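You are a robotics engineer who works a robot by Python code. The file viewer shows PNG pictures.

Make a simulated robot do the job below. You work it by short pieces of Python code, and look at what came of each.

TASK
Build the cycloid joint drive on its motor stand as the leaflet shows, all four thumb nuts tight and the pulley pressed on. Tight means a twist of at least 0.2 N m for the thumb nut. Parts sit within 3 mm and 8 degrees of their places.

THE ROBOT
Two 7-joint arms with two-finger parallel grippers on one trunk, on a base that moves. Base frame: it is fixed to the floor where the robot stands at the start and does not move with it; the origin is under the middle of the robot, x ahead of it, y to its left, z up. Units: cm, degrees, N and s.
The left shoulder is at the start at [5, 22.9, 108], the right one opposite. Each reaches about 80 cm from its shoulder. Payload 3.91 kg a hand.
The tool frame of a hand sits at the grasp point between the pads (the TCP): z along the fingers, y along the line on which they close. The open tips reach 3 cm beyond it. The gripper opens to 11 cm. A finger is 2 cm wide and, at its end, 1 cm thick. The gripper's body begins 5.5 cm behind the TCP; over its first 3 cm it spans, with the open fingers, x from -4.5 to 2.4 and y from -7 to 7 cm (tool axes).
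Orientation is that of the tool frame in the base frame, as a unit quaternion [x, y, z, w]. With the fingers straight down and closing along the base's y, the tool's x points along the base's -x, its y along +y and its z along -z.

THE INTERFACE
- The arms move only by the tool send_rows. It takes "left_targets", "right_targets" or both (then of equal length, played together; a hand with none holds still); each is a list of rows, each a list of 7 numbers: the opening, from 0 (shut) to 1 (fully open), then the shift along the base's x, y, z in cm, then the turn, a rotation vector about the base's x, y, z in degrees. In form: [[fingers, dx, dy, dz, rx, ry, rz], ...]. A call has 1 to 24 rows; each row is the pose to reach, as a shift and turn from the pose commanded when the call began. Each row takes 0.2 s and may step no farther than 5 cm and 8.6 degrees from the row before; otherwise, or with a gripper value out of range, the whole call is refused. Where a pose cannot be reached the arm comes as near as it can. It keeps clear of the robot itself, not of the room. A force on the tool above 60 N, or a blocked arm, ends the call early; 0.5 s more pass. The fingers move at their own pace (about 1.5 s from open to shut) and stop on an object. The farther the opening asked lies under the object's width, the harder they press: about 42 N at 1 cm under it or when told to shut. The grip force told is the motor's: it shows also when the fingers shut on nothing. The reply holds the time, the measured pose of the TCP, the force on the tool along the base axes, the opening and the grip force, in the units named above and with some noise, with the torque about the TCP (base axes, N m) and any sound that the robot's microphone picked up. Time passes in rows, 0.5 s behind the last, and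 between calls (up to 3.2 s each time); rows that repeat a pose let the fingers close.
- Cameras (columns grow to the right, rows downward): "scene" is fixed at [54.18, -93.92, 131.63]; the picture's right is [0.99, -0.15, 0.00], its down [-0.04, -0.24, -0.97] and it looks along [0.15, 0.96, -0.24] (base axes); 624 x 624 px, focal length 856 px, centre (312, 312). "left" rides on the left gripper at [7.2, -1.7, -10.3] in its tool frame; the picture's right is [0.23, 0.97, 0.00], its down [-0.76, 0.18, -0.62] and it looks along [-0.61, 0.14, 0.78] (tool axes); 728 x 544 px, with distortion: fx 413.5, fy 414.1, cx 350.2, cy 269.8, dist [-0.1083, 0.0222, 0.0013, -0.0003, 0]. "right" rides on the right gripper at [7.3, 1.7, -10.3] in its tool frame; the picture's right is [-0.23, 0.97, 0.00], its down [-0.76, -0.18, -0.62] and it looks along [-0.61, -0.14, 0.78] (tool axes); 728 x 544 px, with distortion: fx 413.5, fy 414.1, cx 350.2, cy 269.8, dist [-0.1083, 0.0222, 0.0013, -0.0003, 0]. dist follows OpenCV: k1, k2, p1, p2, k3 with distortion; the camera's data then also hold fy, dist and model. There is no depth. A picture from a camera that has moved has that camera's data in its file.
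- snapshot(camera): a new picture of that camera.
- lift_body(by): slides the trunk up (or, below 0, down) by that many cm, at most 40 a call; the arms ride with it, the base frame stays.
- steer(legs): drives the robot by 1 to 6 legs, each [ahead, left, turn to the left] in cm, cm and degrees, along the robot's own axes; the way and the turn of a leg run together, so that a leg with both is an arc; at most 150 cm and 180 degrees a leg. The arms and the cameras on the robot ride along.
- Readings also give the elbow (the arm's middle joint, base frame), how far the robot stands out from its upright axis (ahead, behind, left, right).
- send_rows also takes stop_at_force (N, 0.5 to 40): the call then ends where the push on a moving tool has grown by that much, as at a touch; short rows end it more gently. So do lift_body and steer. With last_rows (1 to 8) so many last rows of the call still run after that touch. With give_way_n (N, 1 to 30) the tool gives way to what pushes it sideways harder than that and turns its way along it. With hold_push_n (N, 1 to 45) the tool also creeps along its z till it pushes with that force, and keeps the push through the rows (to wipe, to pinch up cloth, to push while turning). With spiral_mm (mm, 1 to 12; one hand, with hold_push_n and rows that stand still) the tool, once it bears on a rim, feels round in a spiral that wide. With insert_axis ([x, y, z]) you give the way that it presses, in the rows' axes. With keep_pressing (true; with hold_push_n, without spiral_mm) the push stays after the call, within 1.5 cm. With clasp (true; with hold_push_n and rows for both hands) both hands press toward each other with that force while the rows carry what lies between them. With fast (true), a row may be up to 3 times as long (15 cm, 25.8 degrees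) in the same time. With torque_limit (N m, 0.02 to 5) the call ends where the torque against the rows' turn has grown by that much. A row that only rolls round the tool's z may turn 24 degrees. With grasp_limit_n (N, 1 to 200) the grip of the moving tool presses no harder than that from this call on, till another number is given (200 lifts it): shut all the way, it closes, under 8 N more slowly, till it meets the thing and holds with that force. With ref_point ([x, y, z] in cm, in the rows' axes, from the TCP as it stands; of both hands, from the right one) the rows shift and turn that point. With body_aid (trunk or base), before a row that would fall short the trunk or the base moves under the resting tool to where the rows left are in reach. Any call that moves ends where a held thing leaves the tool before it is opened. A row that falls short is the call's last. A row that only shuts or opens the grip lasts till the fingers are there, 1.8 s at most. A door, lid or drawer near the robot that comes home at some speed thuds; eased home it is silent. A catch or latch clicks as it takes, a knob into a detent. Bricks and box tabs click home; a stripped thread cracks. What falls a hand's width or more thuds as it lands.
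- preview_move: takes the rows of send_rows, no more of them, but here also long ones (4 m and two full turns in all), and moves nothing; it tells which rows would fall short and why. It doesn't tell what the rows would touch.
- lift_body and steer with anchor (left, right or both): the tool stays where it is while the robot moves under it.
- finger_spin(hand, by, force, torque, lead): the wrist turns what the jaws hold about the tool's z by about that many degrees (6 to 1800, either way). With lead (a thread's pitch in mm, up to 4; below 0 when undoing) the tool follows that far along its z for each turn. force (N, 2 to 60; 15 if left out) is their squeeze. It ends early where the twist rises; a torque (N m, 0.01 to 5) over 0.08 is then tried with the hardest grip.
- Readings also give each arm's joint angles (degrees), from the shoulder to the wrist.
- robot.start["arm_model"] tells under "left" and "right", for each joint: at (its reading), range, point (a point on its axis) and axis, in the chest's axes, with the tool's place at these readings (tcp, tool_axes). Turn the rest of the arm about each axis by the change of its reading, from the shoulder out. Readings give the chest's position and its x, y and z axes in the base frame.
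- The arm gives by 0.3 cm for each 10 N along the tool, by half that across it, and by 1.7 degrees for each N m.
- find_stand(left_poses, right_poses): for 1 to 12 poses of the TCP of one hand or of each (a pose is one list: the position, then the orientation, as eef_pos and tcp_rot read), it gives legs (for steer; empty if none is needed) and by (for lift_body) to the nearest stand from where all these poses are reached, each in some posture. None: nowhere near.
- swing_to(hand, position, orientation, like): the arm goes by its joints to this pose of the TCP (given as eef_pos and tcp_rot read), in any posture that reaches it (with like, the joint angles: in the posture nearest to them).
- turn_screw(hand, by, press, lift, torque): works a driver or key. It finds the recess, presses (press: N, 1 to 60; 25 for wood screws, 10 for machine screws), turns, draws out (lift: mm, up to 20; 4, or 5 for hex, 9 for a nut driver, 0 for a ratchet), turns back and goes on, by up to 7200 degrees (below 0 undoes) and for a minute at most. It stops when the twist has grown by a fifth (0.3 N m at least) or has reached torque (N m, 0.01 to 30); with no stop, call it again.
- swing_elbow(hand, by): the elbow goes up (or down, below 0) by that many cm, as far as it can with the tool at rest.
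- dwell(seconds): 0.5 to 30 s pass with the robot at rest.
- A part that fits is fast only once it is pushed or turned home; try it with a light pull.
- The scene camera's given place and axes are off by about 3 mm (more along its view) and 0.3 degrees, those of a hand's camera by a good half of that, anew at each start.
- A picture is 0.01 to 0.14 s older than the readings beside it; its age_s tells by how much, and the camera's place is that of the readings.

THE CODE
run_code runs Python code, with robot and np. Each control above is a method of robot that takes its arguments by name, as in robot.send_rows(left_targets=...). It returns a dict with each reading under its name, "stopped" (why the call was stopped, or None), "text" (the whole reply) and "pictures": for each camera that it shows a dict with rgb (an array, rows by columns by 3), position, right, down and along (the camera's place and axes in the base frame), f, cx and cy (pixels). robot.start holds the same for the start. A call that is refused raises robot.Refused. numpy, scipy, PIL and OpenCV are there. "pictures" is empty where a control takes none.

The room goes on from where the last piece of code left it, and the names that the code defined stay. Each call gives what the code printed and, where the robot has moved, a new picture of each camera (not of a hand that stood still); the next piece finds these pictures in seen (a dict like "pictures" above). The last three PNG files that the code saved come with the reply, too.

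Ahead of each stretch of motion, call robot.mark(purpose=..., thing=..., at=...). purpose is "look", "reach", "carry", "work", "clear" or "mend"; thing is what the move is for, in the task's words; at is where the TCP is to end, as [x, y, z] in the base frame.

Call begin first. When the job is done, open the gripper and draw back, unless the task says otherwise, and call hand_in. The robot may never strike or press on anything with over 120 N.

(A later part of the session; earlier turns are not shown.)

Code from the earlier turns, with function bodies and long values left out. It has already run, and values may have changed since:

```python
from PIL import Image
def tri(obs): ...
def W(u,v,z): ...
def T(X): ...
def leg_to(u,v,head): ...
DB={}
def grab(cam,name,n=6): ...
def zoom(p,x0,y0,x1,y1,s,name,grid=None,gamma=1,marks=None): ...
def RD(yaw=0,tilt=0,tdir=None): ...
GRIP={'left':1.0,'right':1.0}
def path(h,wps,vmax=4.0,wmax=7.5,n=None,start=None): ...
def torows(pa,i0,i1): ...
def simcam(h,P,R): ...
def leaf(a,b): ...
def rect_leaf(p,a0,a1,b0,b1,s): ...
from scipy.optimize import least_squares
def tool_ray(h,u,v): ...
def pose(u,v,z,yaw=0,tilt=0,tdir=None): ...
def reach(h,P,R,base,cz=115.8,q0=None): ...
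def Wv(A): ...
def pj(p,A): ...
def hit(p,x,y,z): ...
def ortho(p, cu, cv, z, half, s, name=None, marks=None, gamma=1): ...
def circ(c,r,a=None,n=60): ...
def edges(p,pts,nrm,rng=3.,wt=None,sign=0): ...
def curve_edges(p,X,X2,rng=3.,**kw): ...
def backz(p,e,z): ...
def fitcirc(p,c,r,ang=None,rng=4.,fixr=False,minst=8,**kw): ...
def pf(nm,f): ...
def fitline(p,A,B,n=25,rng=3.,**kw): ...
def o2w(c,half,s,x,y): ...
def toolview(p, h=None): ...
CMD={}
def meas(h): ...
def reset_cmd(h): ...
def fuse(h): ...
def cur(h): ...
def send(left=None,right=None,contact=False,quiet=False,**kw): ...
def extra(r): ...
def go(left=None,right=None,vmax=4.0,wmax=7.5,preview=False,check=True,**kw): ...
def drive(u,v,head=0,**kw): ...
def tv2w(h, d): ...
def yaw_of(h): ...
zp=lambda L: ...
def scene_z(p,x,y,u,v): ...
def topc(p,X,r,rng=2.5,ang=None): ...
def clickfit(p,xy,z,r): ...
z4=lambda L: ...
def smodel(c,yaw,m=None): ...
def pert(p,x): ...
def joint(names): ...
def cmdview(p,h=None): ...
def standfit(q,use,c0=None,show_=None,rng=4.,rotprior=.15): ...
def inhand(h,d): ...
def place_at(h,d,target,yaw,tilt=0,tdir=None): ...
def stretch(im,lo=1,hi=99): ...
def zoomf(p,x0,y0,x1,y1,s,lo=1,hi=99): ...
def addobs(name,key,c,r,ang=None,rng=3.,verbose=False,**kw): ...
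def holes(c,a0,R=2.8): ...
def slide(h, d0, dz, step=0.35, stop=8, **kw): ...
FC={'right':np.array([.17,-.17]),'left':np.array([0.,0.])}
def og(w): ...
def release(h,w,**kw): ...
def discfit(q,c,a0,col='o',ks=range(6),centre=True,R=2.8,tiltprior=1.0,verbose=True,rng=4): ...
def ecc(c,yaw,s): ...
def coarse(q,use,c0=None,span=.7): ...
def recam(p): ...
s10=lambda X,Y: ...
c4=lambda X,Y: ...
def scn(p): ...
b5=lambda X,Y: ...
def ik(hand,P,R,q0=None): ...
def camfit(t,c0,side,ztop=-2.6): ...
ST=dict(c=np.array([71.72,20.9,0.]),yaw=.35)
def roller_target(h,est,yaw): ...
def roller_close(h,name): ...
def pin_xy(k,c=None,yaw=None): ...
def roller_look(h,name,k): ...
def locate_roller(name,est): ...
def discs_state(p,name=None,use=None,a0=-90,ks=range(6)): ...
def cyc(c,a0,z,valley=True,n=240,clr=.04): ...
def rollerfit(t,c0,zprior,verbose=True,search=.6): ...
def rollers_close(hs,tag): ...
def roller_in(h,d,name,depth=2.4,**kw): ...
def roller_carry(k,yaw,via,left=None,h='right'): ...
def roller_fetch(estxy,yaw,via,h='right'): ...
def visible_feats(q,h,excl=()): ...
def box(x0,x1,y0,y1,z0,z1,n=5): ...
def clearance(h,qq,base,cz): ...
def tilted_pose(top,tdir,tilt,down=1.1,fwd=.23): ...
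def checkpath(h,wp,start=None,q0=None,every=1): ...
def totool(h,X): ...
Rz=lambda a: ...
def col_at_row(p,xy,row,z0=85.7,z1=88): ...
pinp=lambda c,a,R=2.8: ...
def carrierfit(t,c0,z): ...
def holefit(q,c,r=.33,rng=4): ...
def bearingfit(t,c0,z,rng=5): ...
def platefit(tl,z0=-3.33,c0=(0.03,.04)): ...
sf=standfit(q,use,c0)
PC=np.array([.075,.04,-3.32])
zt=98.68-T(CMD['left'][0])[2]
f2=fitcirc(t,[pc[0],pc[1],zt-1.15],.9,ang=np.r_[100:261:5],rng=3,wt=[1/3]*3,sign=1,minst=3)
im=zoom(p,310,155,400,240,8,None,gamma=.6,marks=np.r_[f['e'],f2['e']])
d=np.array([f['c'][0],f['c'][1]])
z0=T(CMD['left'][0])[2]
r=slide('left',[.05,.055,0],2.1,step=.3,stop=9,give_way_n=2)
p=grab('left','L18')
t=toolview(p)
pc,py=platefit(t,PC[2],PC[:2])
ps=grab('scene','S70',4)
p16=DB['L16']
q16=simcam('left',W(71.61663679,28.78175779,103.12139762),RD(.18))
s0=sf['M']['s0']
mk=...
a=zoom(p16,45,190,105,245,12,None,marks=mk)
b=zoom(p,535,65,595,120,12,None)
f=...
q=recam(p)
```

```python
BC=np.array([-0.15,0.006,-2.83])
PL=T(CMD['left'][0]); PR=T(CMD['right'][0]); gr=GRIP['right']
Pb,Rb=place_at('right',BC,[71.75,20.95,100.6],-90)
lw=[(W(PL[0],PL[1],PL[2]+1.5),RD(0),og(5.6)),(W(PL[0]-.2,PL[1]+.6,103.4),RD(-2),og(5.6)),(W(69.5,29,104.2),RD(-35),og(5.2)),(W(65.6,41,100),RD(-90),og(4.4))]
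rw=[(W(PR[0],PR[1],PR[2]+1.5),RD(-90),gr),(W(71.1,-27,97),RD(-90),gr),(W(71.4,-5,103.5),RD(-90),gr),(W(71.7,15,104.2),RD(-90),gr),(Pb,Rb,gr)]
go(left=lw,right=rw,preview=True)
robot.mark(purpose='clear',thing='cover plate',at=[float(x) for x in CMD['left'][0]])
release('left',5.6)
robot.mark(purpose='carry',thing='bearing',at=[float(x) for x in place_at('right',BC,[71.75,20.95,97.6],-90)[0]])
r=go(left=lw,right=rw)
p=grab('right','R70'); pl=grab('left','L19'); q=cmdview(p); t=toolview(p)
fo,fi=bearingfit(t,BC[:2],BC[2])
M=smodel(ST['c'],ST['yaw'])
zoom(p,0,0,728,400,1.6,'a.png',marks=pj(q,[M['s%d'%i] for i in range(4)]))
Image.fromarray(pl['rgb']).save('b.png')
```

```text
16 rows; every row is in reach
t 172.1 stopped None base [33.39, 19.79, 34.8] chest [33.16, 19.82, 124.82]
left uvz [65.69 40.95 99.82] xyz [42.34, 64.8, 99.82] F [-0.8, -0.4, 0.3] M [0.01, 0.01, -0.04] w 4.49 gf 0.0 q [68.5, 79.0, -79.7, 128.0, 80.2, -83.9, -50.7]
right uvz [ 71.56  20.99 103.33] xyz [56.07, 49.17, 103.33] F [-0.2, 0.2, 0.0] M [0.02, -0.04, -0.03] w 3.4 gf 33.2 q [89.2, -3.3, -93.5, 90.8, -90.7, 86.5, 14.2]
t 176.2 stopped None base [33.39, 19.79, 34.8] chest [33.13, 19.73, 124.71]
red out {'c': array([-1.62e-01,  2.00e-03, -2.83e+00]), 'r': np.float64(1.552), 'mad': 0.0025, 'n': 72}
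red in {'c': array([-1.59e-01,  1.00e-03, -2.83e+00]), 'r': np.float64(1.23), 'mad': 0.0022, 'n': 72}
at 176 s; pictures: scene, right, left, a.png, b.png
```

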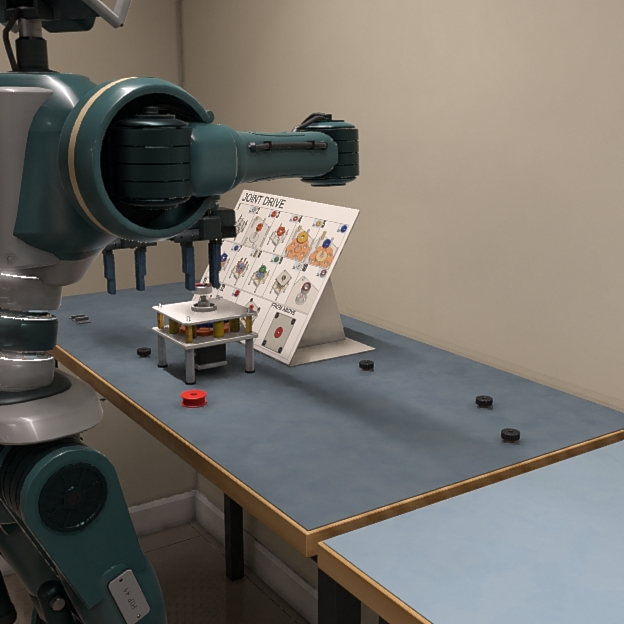

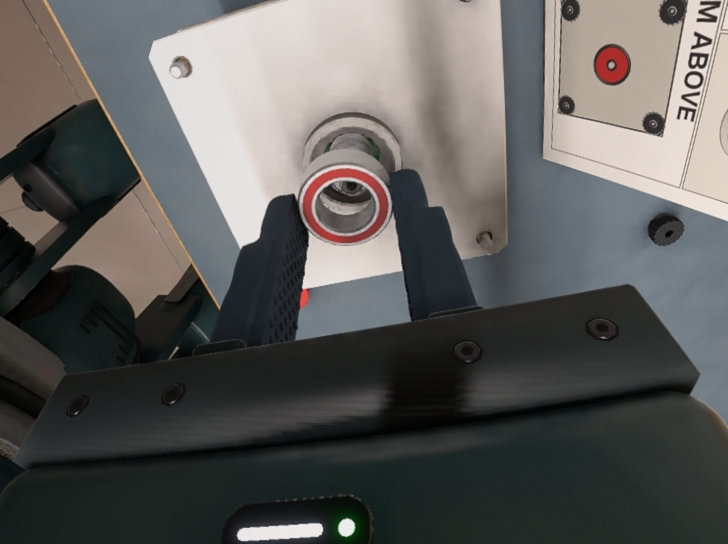

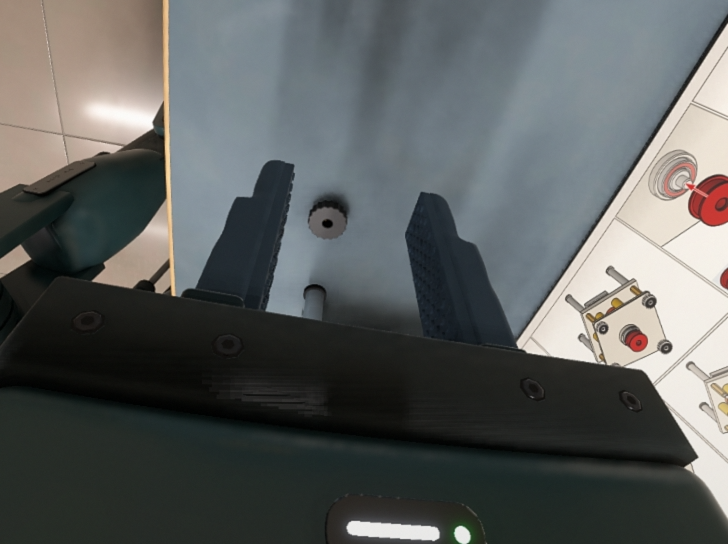

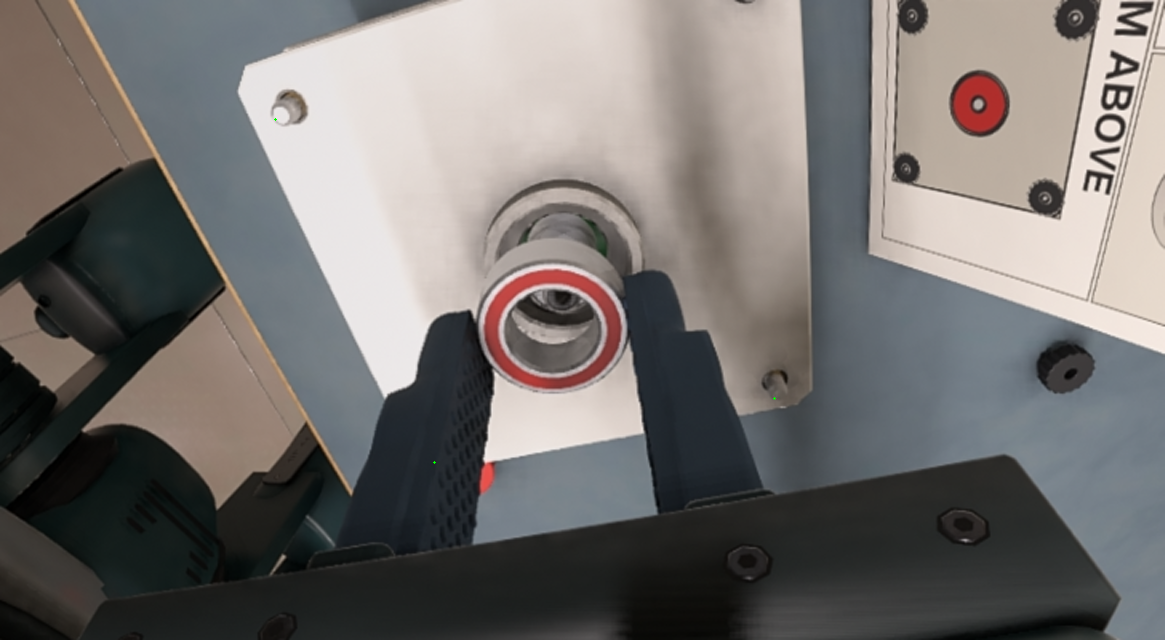

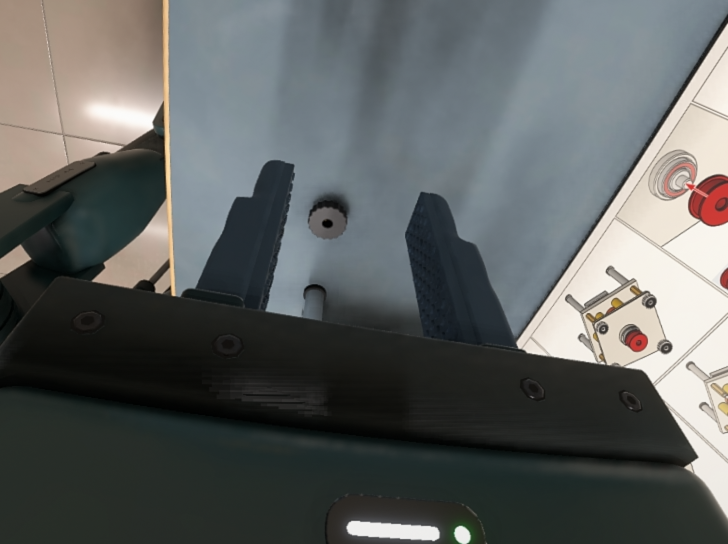

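```python
BC=np.array([-.16,.002,-2.83])
def P_(f): return {k:v for k,v in f.items() if k!='e'}
for k,(x,y) in dict(s2=(176,71.5),s0=(488,249)).items():
    f=topc(q,hit(q,x,y,97.14),.197,rng=1.5); print(k,P_(f), (f['c']-M[k]).round(2))
for z in (97.0,97.1):
    f1=fitcirc(q,[71.8,21.05,z],2.18,ang=np.arange(15,166,5),rng=4,wt=[1/3]*3,sign=1,minst=4); print('boss out',P_(f1))
    f2=fitcirc(q,[71.8,21.05,z],1.8,ang=np.arange(25,156,5),rng=3,wt=[1/3]*3,sign=-1,minst=4); print('boss in',P_(f2))
f3=fitcirc(q,[71.8,21.05,96.38],2.2,ang=np.arange(35,146,5),rng=3,wt=[1/3]*3,sign=-1,minst=4); print('boss foot',P_(f3))
print(T(CMD['right'][0]),inhand('right',BC))
zoom(p,290,100,410,255,7,'a.png',marks=np.r_[f1['e'],f2['e'],f3['e'],pj(q,circ([71.8,21.05,98.65],.39,n=24))])
```

```text
s2 {'c': array([66.272, 26.509, 97.14 ]), 'r': np.float64(0.191), 'mad': 0.0034, 'n': 36} [0.18 0.05 0.  ]
s0 {'c': array([77.753, 15.337, 97.14 ]), 'r': np.float64(0.476), 'mad': 0.016, 'n': 22} [ 0.41 -0.01  0.  ]
boss out {'c': array([71.91 , 20.967, 97.   ]), 'r': np.float64(2.185), 'mad': 0.0061, 'n': 31}
boss in {'c': array([71.889, 20.864, 97.   ]), 'r': np.float64(1.893), 'mad': 0.0104, 'n': 27}
boss out {'c': array([71.92 , 21.011, 97.1  ]), 'r': np.float64(2.172), 'mad': 0.006, 'n': 31}
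boss in {'c': array([71.899, 20.908, 97.1  ]), 'r': np.float64(1.882), 'mad': 0.0106, 'n': 27}
boss foot {'c': array([71.899, 20.936, 96.38 ]), 'r': np.float64(2.227), 'mad': 0.0033, 'n': 23}
[ 71.6639602   20.88359713 103.38643172] [ 71.66406284  21.0422688  100.55635623]
at 176 s; pictures: a.png
```

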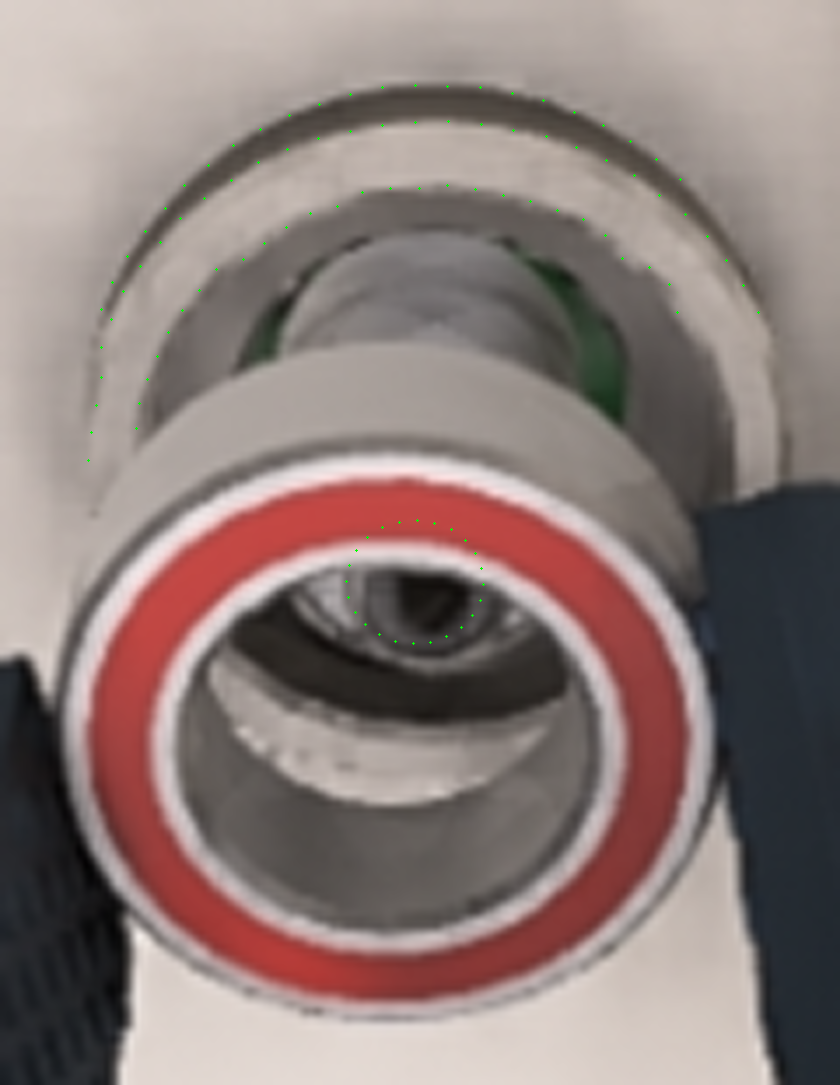

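```python
d=Wv(np.array([.25,-.08,0.]))
rows=[[gr,d[0]*.8,d[1]*.8,-.35,0,0,0],[gr,d[0],d[1],-.75,0,0,0],[gr,d[0],d[1],-1.15,0,0,0],[gr,d[0],d[1],-1.55,0,0,0]]
r=send(right=rows,stop_at_force=5)
p=grab('right','R71'); q=cmdview(p); t=toolview(p)
fo,fi=bearingfit(t,BC[:2],BC[2])
print(T(CMD['right'][0]),inhand('right',BC))
f=topc(q,hit(q,*pj(q,[66.27,26.51,97.14])[0],97.14),.197,rng=3.5); print('s2',P_(f))
f3=fitcirc(q,[71.9,20.95,96.38],2.22,ang=np.arange(45,136,5),rng=3,wt=[1/3]*3,sign=-1,minst=4,fixr=True); print('boss foot',P_(f3))
zoom(p,290,120,410,255,7,'a.png',marks=np.r_[f3['e'],pj(q,circ([*inhand('right',BC)[:2],98.65],.39,n=24))])
```

```text
right uvz [ 72.05  20.86 101.82] xyz [56.57, 49.26, 101.82] F [-0.5, 0.1, -0.8] M [0.02, -0.02, 0.02] w 3.4 gf 32.6 q [87.8, -3.0, -94.9, 90.2, -92.1, 85.2, 13.5]
t 177.5 stopped None base [33.39, 19.79, 34.8] chest [33.12, 19.74, 124.71]
red out {'c': array([-1.62e-01,  2.00e-03, -2.83e+00]), 'r': np.float64(1.552), 'mad': 0.0024, 'n': 72}
red in {'c': array([-1.59e-01,  1.00e-03, -2.83e+00]), 'r': np.float64(1.229), 'mad': 0.002, 'n': 72}
[ 71.95996066  20.8234325  101.83094424] [71.95924211 20.98153024 99.00083672]
s2 {'c': array([66.18 , 26.609, 97.14 ]), 'r': np.float64(0.19), 'mad': 0.0043, 'n': 36}
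boss foot {'c': array([71.806, 21.044, 96.38 ]), 'r': 2.22, 'mad': 0.0017, 'n': 19}
at 178 s; pictures: scene, right, a.png
```

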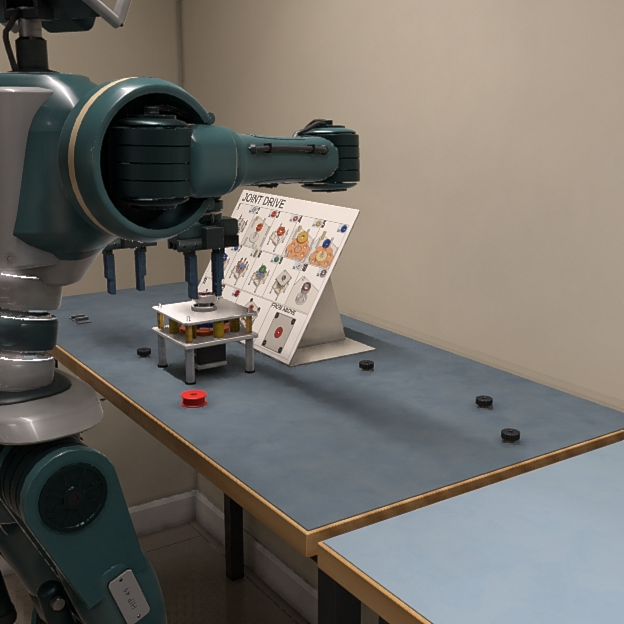

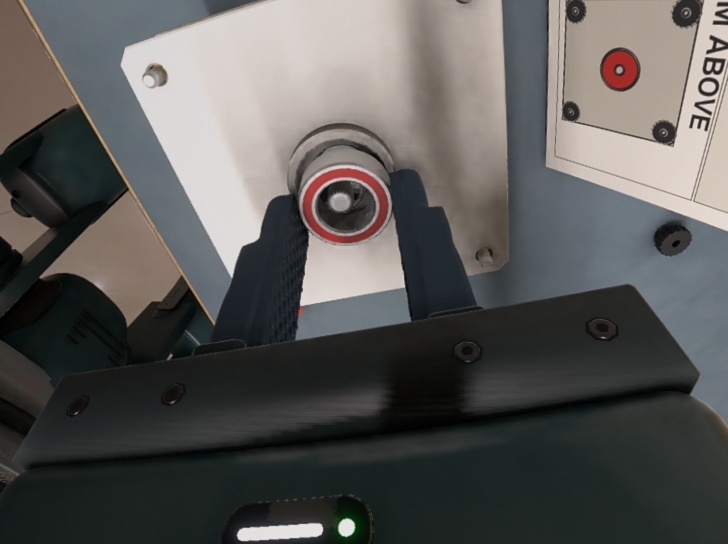

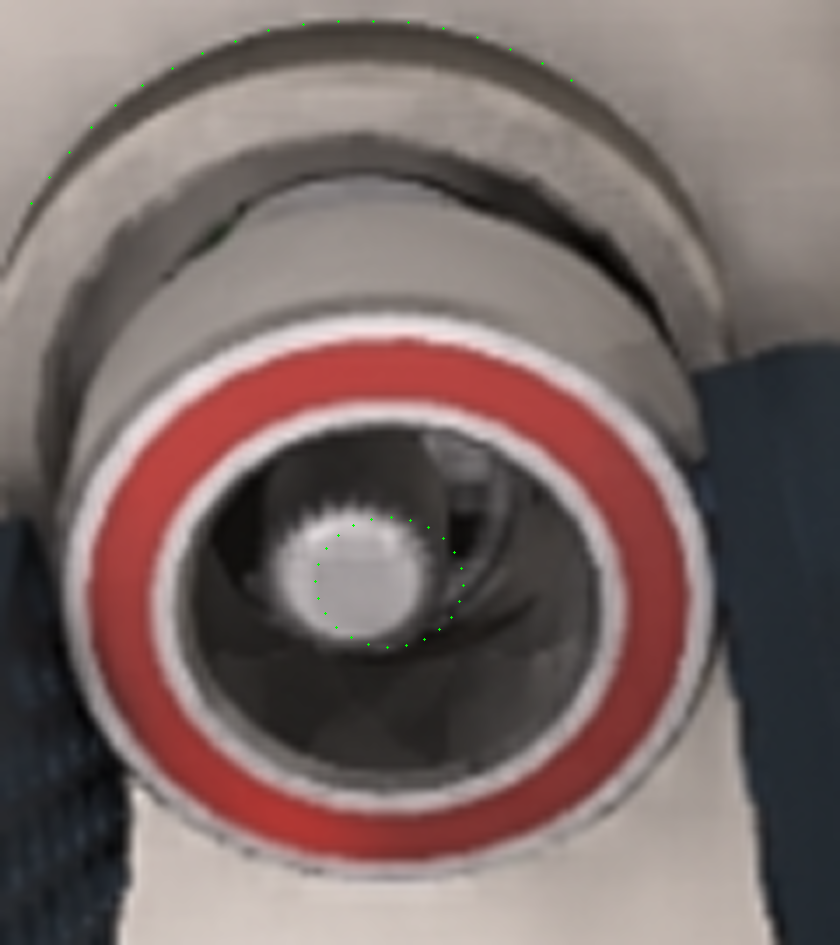

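```python
f=topc(q,hit(q,340.2,202,98.65),.39,rng=2); print(P_(f))
off=(f['c'][:2]+f3['c'][:2])/2-inhand('right',BC)[:2]; print(off)
z0=T(CMD['right'][0])[2]
robot.mark(purpose='work',thing='bearing',at=[float(x) for x in CMD['right'][0]+[0,0,-1.4]])
r=slide('right',[off[0]*.85,off[1]*.85,0],1.9,step=.27,stop=12,give_way_n=2)
print('drop',z0-T(r['right_eef_pos'])[2])
p=grab('right','R72'); q=cmdview(p); t=toolview(p)
fo,fi=bearingfit(t,BC[:2],BC[2])
zoom(p,280,120,420,255,7,'a.png')
ps=grab('scene','S72',4); zoom(ps,170,265,240,325,12,'b.png')
```

```text
{'c': array([71.774, 21.069, 98.65 ]), 'r': np.float64(0.385), 'mad': 0.0079, 'n': 36}
[-0.16924211  0.07496976]
right uvz [ 71.85  20.83 100.49] xyz [56.4, 49.15, 100.49] F [0.1, -1.8, 0.6] M [-0.06, 0.04, 0.0] w 3.4 gf 33.5 q [86.6, -3.4, -96.2, 89.7, -93.2, 84.1, 13.5]
t 180.2 stopped stopped in row 9 (right hand): the force on the tool changed by as much as was asked; the commanded pose now lies on the row's line, as far along as the tool got base [33.39, 19.79, 34.8] chest [33.12, 19.69, 124.69]
drop 1.3409442382010042
red out {'c': array([-1.63e-01,  2.00e-03, -2.83e+00]), 'r': np.float64(1.552), 'mad': 0.003, 'n': 72}
red in {'c': array([-1.58e-01,  1.00e-03, -2.83e+00]), 'r': np.float64(1.229), 'mad': 0.0026, 'n': 72}
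at 180 s; pictures: scene, right, a.png, b.png
```

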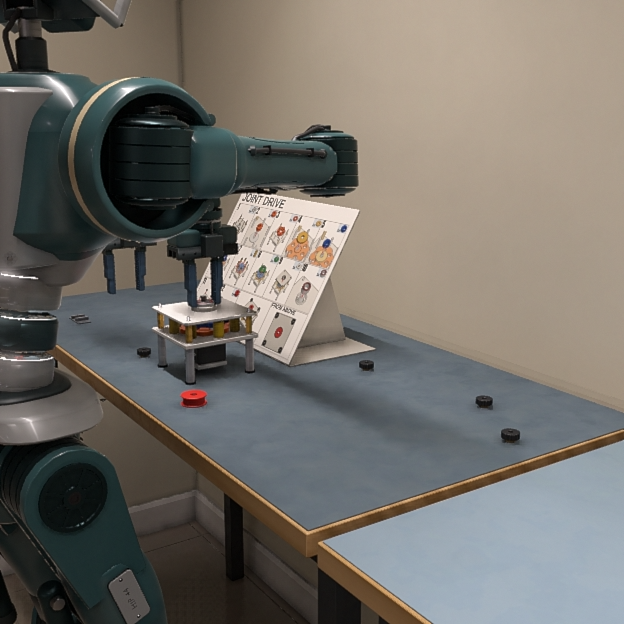

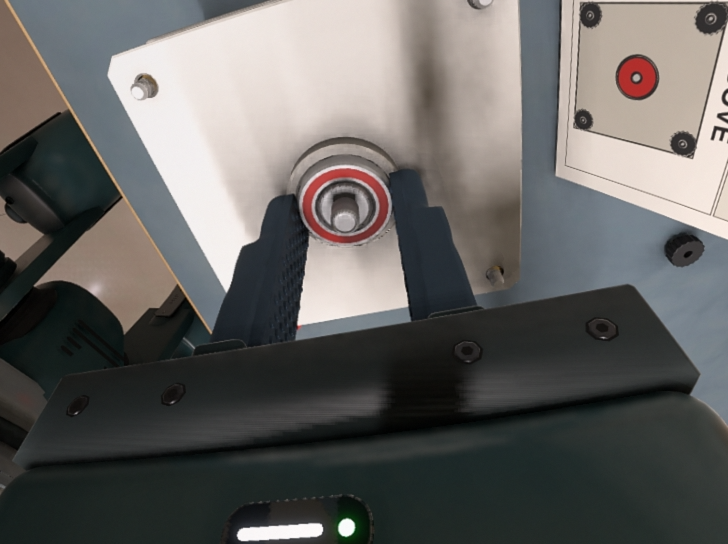

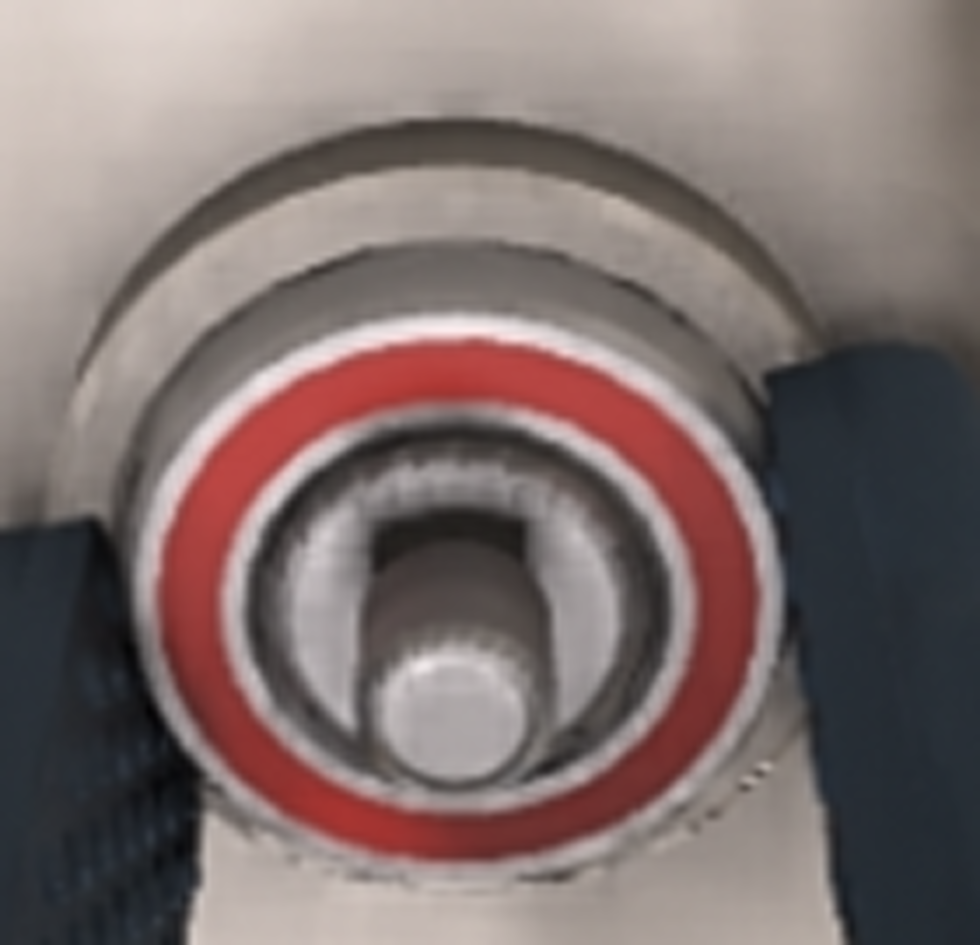

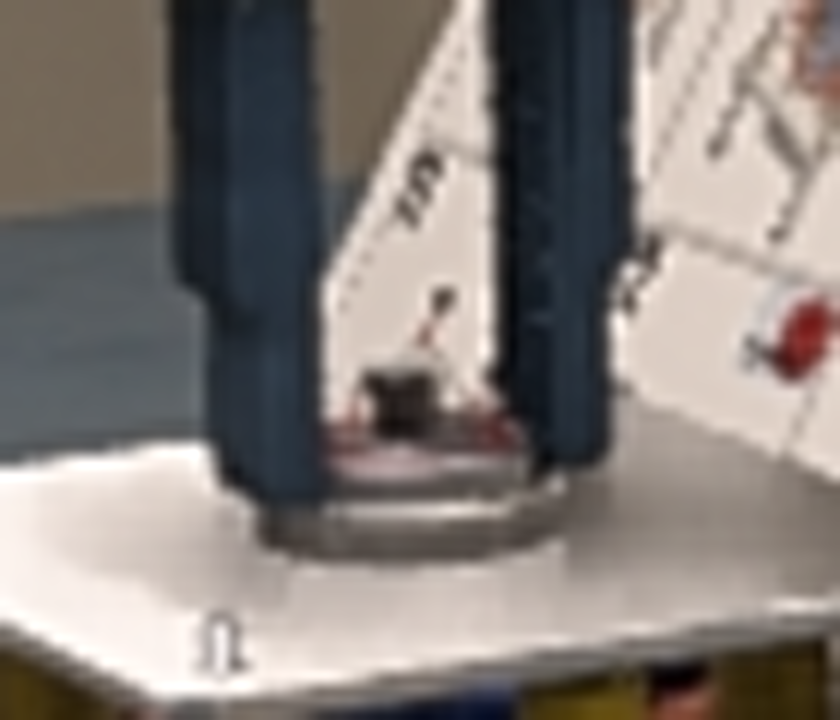

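```python
def zc(t,r,z0,ang,sign,rng=2.5,wt=[1/3]*3,c=BC):
    f=fitcirc(t,[c[0],c[1],z0],r,ang=ang,rng=rng,wt=wt,sign=sign,minst=3,fixr=True); e=f['e']
    def res(x):
        X=backz(t,e,x[0]); return np.hypot(X[:,0]-c[0],X[:,1]-c[1])-x[1]
    so=least_squares(res,[z0,r],loss='cauchy',f_scale=.01); return so.x.round(3),round(float(np.median(abs(so.fun))),4),len(e),e
o=[]
for n,(r_,z_,a_,s_) in dict(bosstop=(2.19,-3.45,np.arange(120,241,4),1),bossfoot=(2.22,-4.1,np.arange(135,226,4),-1),pin=(.385,-1.8,np.arange(0,360,10),1),shoulder=(.82,-2.93,np.r_[60:130:5,230:300:5],1)).items():
    x=zc(t,r_,z_,a_,s_); print(n,x[:3]); o.append(x[3])
zoom(p,280,120,420,255,7,'a.png',marks=np.concatenate(o))
pl=DB['L19']; zoom(pl,640,140,728,240,8,'b.png')
```

```text
bosstop (array([-3.405,  2.209]), 0.0046, 31)
bossfoot (array([-4.041,  2.221]), 0.0023, 23)
pin (array([-1.882,  0.385]), 0.0102, 36)
shoulder (array([-2.773,  0.841]), 0.004, 28)
at 180 s; pictures: a.png, b.png
```

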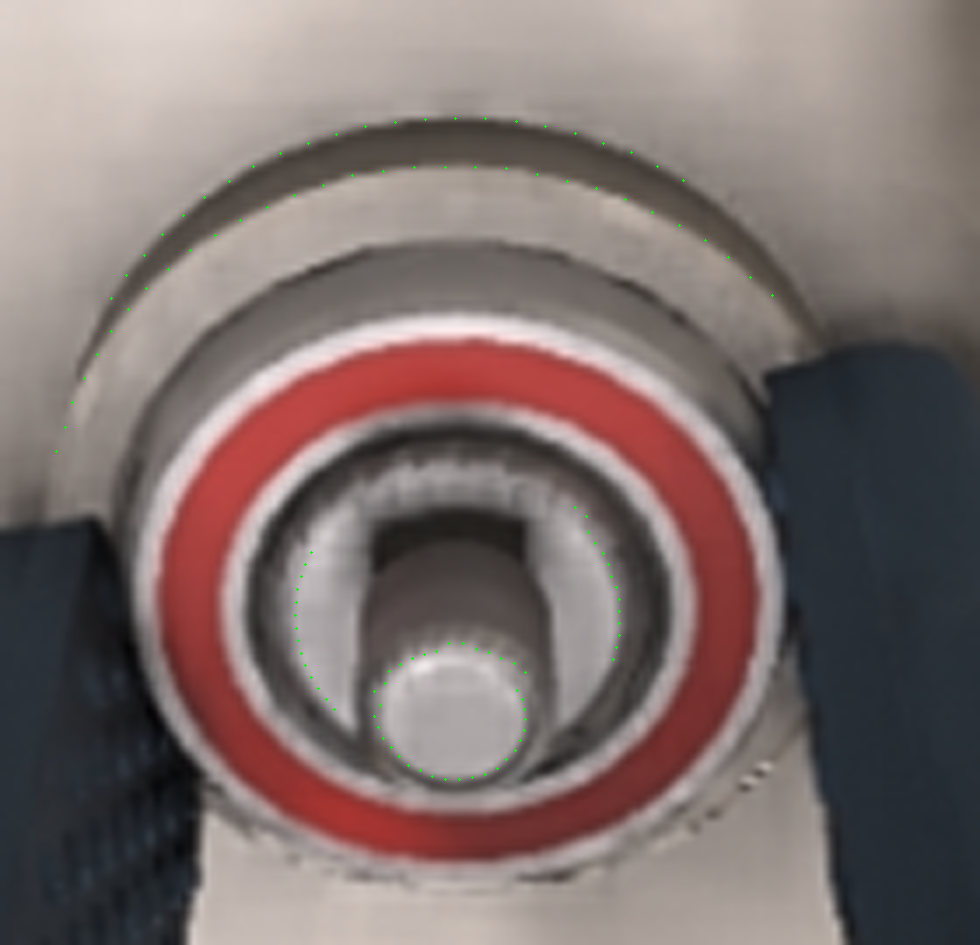

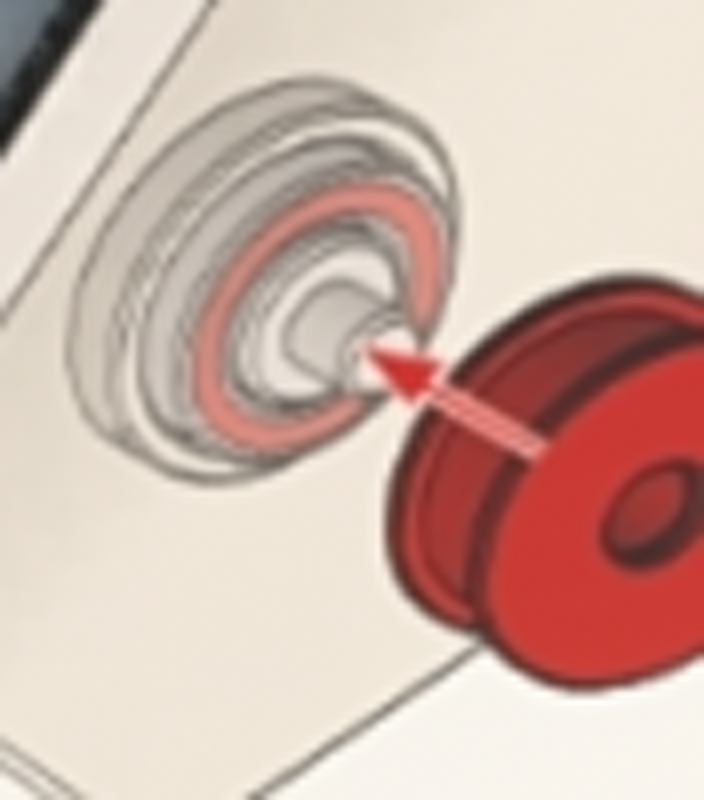

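```python
pl=grab('left','L20'); ql=cmdview(pl); print(T(CMD['left'][0]))
def nutfit(q,x,y,z=87.0,r=.3,rng=3):
    f=fitcirc(q,hit(q,x,y,z),r,ang=np.arange(0,360,10),rng=rng,wt=[1/3]*3,sign=-1,minst=2); return f
f4=nutfit(ql,327.5,223.5); print('n4',P_(f4))
fo4=fitcirc(ql,f4['c'],1.2,ang=np.arange(50,131,3),rng=3,wt=[1/3]*3,sign=1,minst=2); print(P_(fo4))
q18=recam(DB['L18']); f=nutfit(q18,609.5,71.8); print('n4 L18',P_(f))
for n,(x,y) in dict(R70=(669,231.5),R71=(675,242),R72=(687,252)).items():
    qq=recam(DB[n]); f=nutfit(qq,x,y,rng=2); print(n,P_(f))
a=zoom(pl,297,190,357,250,10,None,gamma=.7,marks=np.r_[f4['e'],pj(ql,circ(f4['c'],1.2,n=36))])
b=zoom(DB['R72'],655,220,715,280,10,None,gamma=.55)
ps=DB['S72']; c=zoom(ps,496,420,526,450,20,None,gamma=.6)
Image.fromarray(np.concatenate([a,b,c],1)).save('a.png')
```

```text
[65.65576627 40.96825772 99.89380684]
n4 {'c': array([65.769, 33.737, 87.   ]), 'r': np.float64(0.339), 'mad': 0.0033, 'n': 36}
{'c': array([65.777, 33.661, 87.   ]), 'r': np.float64(1.315), 'mad': 0.0235, 'n': 27}
n4 L18 {'c': array([65.732, 34.028, 87.   ]), 'r': np.float64(0.354), 'mad': 0.0088, 'n': 36}
R70 {'c': array([94.832,  5.596, 87.   ]), 'r': np.float64(0.324), 'mad': 0.0078, 'n': 36}
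R71 {'c': array([94.95 ,  5.628, 87.   ]), 'r': np.float64(0.32), 'mad': 0.0099, 'n': 36}
R72 {'c': array([94.907,  5.502, 87.   ]), 'r': np.float64(0.314), 'mad': 0.0065, 'n': 36}
at 180 s; pictures: a.png
```

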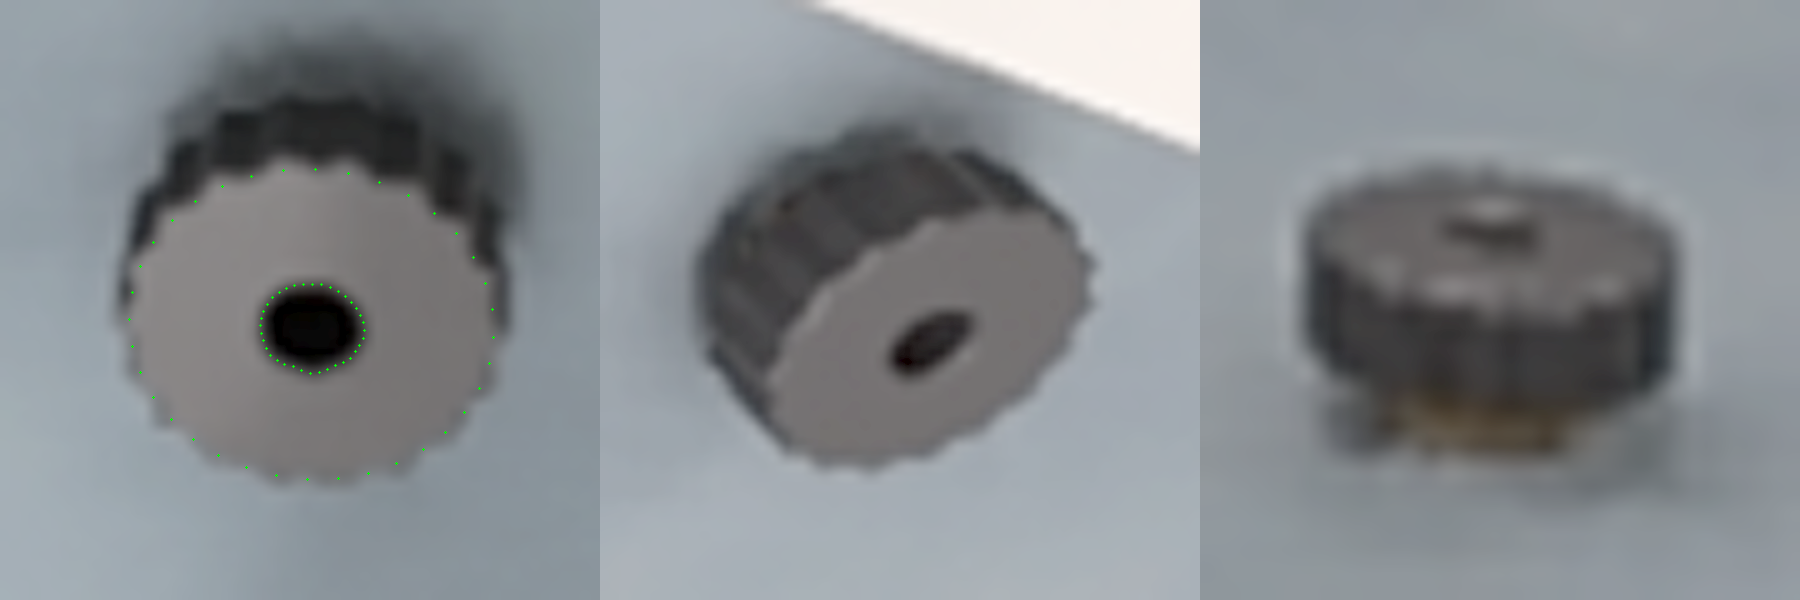

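```python
print([ (j['range']) for j in robot.start['arm_model']['right']['joints']] if 'joints' in robot.start['arm_model']['right'] else robot.start['arm_model']['right'])
t=toolview(DB['R72'])
for x,y in ((632,285),(700,375),(65,375),(18,468),(690,392)):
    print((x,y),[hit(t,x,y,z).round(2) for z in (5.5,6.5)])
# leaflet corner from the right pictures
for n,(x,y) in dict(R70=(543,158),R71=(546.5,166),R72=(555.5,176)).items():
    print(n,hit(recam(DB[n]),x,y,85.8))
ps=DB['S72']; zoom(ps,270,195,400,385,5,'a.png',grid=10)
```

```text
{'at': [116.41, 44.26, -75.89, 104.13, -61.22, 115.16, -111.13], 'range': [[-66.0, 170.0], [-23.0, 147.0], [-147.0, 147.0], [2.0, 144.0], [-164.0, 164.0], [-115.0, 115.0], [-172.0, 172.0]], 'point': [[5.0, -16.46, 0.0], [5.0, -22.9, 0.0], [10.97, -29.39, 2.96], [25.88, -43.15, 10.91], [30.5, -36.06, 15.87], [37.15, -18.84, 24.56], [37.15, -18.84, 19.06]], 'axis': [[0.0, -1.0, 0.0], [0.4448, 0.0, -0.8956], [0.6414, -0.6979, 0.3186], [-0.5837, -0.1745, 0.793], [0.3261, 0.844, 0.4259], [-0.9327, 0.3605, -0.0002], [0.0004, 0.0006, -1.0]], 'slides': [False, False, False, False, False, False, False], 'tcp': [37.16, -18.83, 5.56], 'tool_axes': [[-1.0, 0.0, -0.0004], [0.0, 1.0, 0.0006], [0.0004, 0.0006, -1.0]]}
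(632, 285) [array([-2.44,  5.39,  5.5 ]), array([-3.49,  4.66,  6.5 ])]
(700, 375) [array([0.57, 7.45, 5.5 ]), array([-1.11,  6.3 ,  6.5 ])]
(65, 375) [array([-2.46, -5.13,  5.5 ]), array([-3.51, -3.66,  6.5 ])]
(18, 468) [array([ 0.97, -9.56,  5.5 ]), array([-0.79, -7.18,  6.5 ])]
(690, 392) [array([1.17, 7.43, 5.5 ]), array([-0.63,  6.27,  6.5 ])]
R70 [84.40417499 13.78743506 85.8       ]
R71 [84.57379312 13.79222492 85.8       ]
R72 [84.48854309 13.62345803 85.8       ]
at 180 s; pictures: a.png
```

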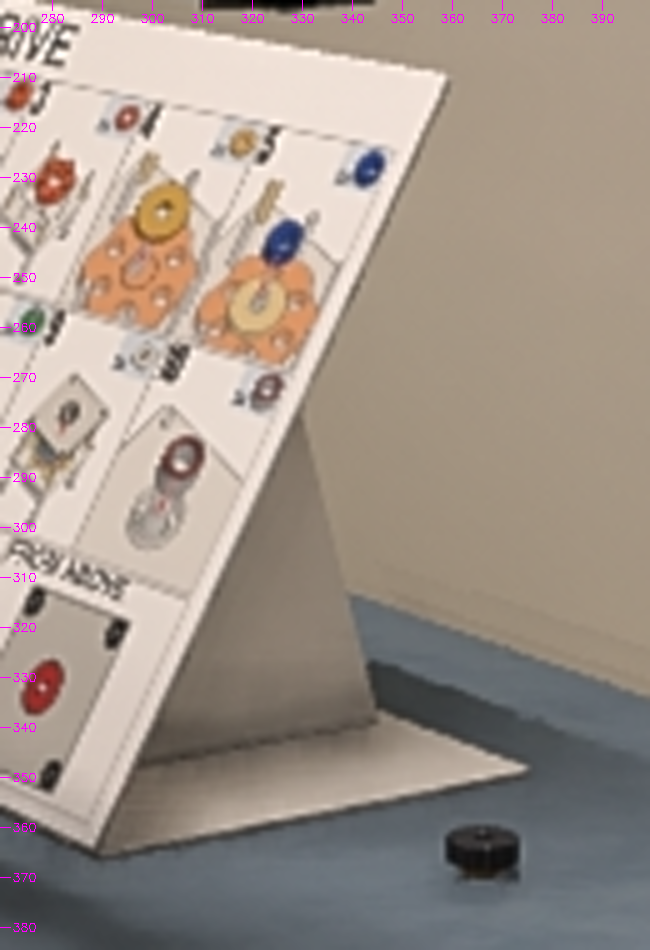

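```python
BASE=(38.6,3.9,10.); CZ=124.7
PR=T(CMD['right'][0])
N3=np.array([94.9,5.55]); N4=np.array([65.76,33.85])
P3,R3=place_at('right',[*FC['right'][:2],0],[*N3,90.9],5); P4,R4=place_at('left',[*FC['left'][:2],0],[*N4,90.9],-90)
rw=[(W(PR[0],PR[1],102.0),RD(-90),og(4.4)),(W(PR[0]+.6,PR[1]-1,103.6),RD(-87),og(4.4)),(W(80,10,104),RD(-45),og(4.2)),(W(91.5,5.0,98.5),RD(0),og(4.2)),(P3+[0,0,2],R3,og(4.2)),(P3,R3,og(4.2))]
lw=[(W(65.7,36.5,96.5),RD(-90),og(4.2)),(P4+[0,0,1.5],R4,og(4.2)),(P4,R4,og(4.2))]
checkpath('right',rw,every=2)
go(left=lw,right=rw,preview=True)
```

```text
0 [ 71.9  20.8 100.5] 0.0 [ 87.  -4. -96.  90. -93.  84.  14.] {'upper': 27.3, 'elbow': 25.3, 'fore': 21.8, 'wrist': 18.5, 'hand': 13.6, 'low': 11.5}
2 [ 72.9  19.1 103.7] 0.0 [ 90.   0. -93.  93. -90.  87.   7.] {'upper': 28.9, 'elbow': 26.9, 'fore': 22.5, 'wrist': 19.2, 'hand': 14.1, 'low': 14.7}
4 [ 75.3  15.  103.9] 0.0 [ 90.   8. -93.  98. -90.  87. -11.] {'upper': 29.4, 'elbow': 27.4, 'fore': 21.2, 'wrist': 17.2, 'hand': 12.1, 'low': 14.9}
6 [ 78.   11.4 104. ] 0.0 [ 90.  15. -93. 100. -90.  87. -31.] {'upper': 29.2, 'elbow': 27.2, 'fore': 19.1, 'wrist': 15.0, 'hand': 10.0, 'low': 15.0}
8 [ 81.6   9.3 103.9] 0.0 [ 90.  19. -94.  97. -90.  86. -54.] {'upper': 29.4, 'elbow': 27.4, 'fore': 16.2, 'wrist': 12.2, 'hand': 7.3, 'low': 14.9}
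10 [ 85.5   7.5 102.6] 0.0 [ 89.  21. -94.  91. -91.  85. -77.] {'upper': 29.5, 'elbow': 27.5, 'fore': 12.8, 'wrist': 8.9, 'hand': 4.1, 'low': 13.6}
12 [ 89.5   5.8 100.2] 0.0 [  87.   21.  -96.   83.  -92.   83. -100.] {'upper': 29.5, 'elbow': 27.5, 'fore': 9.3, 'wrist': 6.0, 'hand': 1.4, 'low': 11.2}
14 [93.8  5.2 95.9] 0.0 [  83.   17.  -97.   69.  -93.   79. -121.] {'upper': 29.6, 'elbow': 27.6, 'fore': 5.4, 'wrist': 3.4, 'hand': 1.1, 'low': 6.9}
16 [95.   5.5 90.9] 0.0 [  78.   13.  -98.   60.  -95.   75. -127.] {'upper': 30.0, 'elbow': 28.0, 'fore': 3.4, 'wrist': 2.8, 'hand': 1.0, 'low': 1.9}
16 rows; every row is in reach
at 180 s; pictures: scene
```

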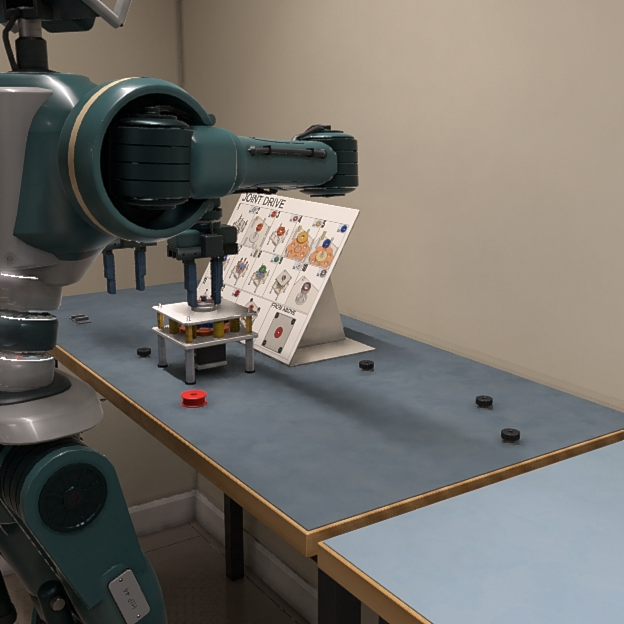

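```python
rw=[(W(PR[0],PR[1],102.0),RD(-90),og(4.4)),(W(PR[0]+.6,PR[1]-1,103.6),RD(-87),og(4.4)),(W(79.5,9,104),RD(-45),og(4.2)),(W(91,4.2,98.5),RD(0),og(4.2)),(P3+[0,0,2],R3,og(4.2)),(P3,R3,og(4.2))]
robot.mark(purpose='clear',thing='bearing',at=[float(x) for x in CMD['right'][0]])
release('right',4.4)
robot.mark(purpose='reach',thing='thumb nuts',at=[float(x) for x in P4+[0,0,-1.6]])
r=go(left=lw,right=rw)
pl=grab('left','L21'); pr=grab('right','R73')
def nutview(p,h,zt=None,guess=None,rng=4):
    t=toolview(p); zt=87.0-T(CMD[h][0])[2] if zt is None else zt
    c=[*(FC[h][:2] if guess is None else guess),zt]
    f=fitcirc(t,c,.34,ang=np.arange(0,360,10),rng=rng,wt=[1/3]*3,sign=-1,minst=2); return t,f
ims=[]
for p_,h in ((pl,'left'),(pr,'right')):
    t,f=nutview(p_,h,rng=6); print(h,P_(f),T(CMD[h][0]))
    ims.append(zoom(p_,280,120,420,240,6,None,gamma=.6,marks=np.r_[f['e'],pj(t,circ(f['c'],1.25,n=36))]))
Image.fromarray(np.concatenate(ims,1)).save('a.png')
```

```text
t 180.8 stopped None base [33.39, 19.8, 34.8] chest [33.13, 19.73, 124.7]
left uvz [65.82 33.85 90.65] xyz [45.45, 58.42, 90.65] F [0.1, -0.7, -0.1] M [0.0, 0.0, 0.03] w 4.32 gf 0.0 q [57.9, 64.6, -86.4, 126.2, 63.7, -77.9, -35.9]
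right uvz [94.87  5.38 90.9 ] xyz [83.79, 44.82, 90.9] F [-0.4, -0.2, 0.5] M [0.01, -0.01, 0.05] w 4.16 gf 0.1 q [77.6, 13.5, -97.8, 59.0, -94.9, 74.8, -127.9]
t 184.3 stopped None base [33.39, 19.79, 34.8] chest [33.13, 19.72, 124.71]
left {'c': array([ 0.104,  0.018, -3.829]), 'r': np.float64(0.365), 'mad': 0.0051, 'n': 36} [65.74900277 33.87245072 90.82895843]
right {'c': array([ 0.079, -0.049, -3.9  ]), 'r': np.float64(0.355), 'mad': 0.0067, 'n': 36} [94.9144279  5.466358  90.9      ]
at 184 s; pictures: scene, right, left, a.png
```

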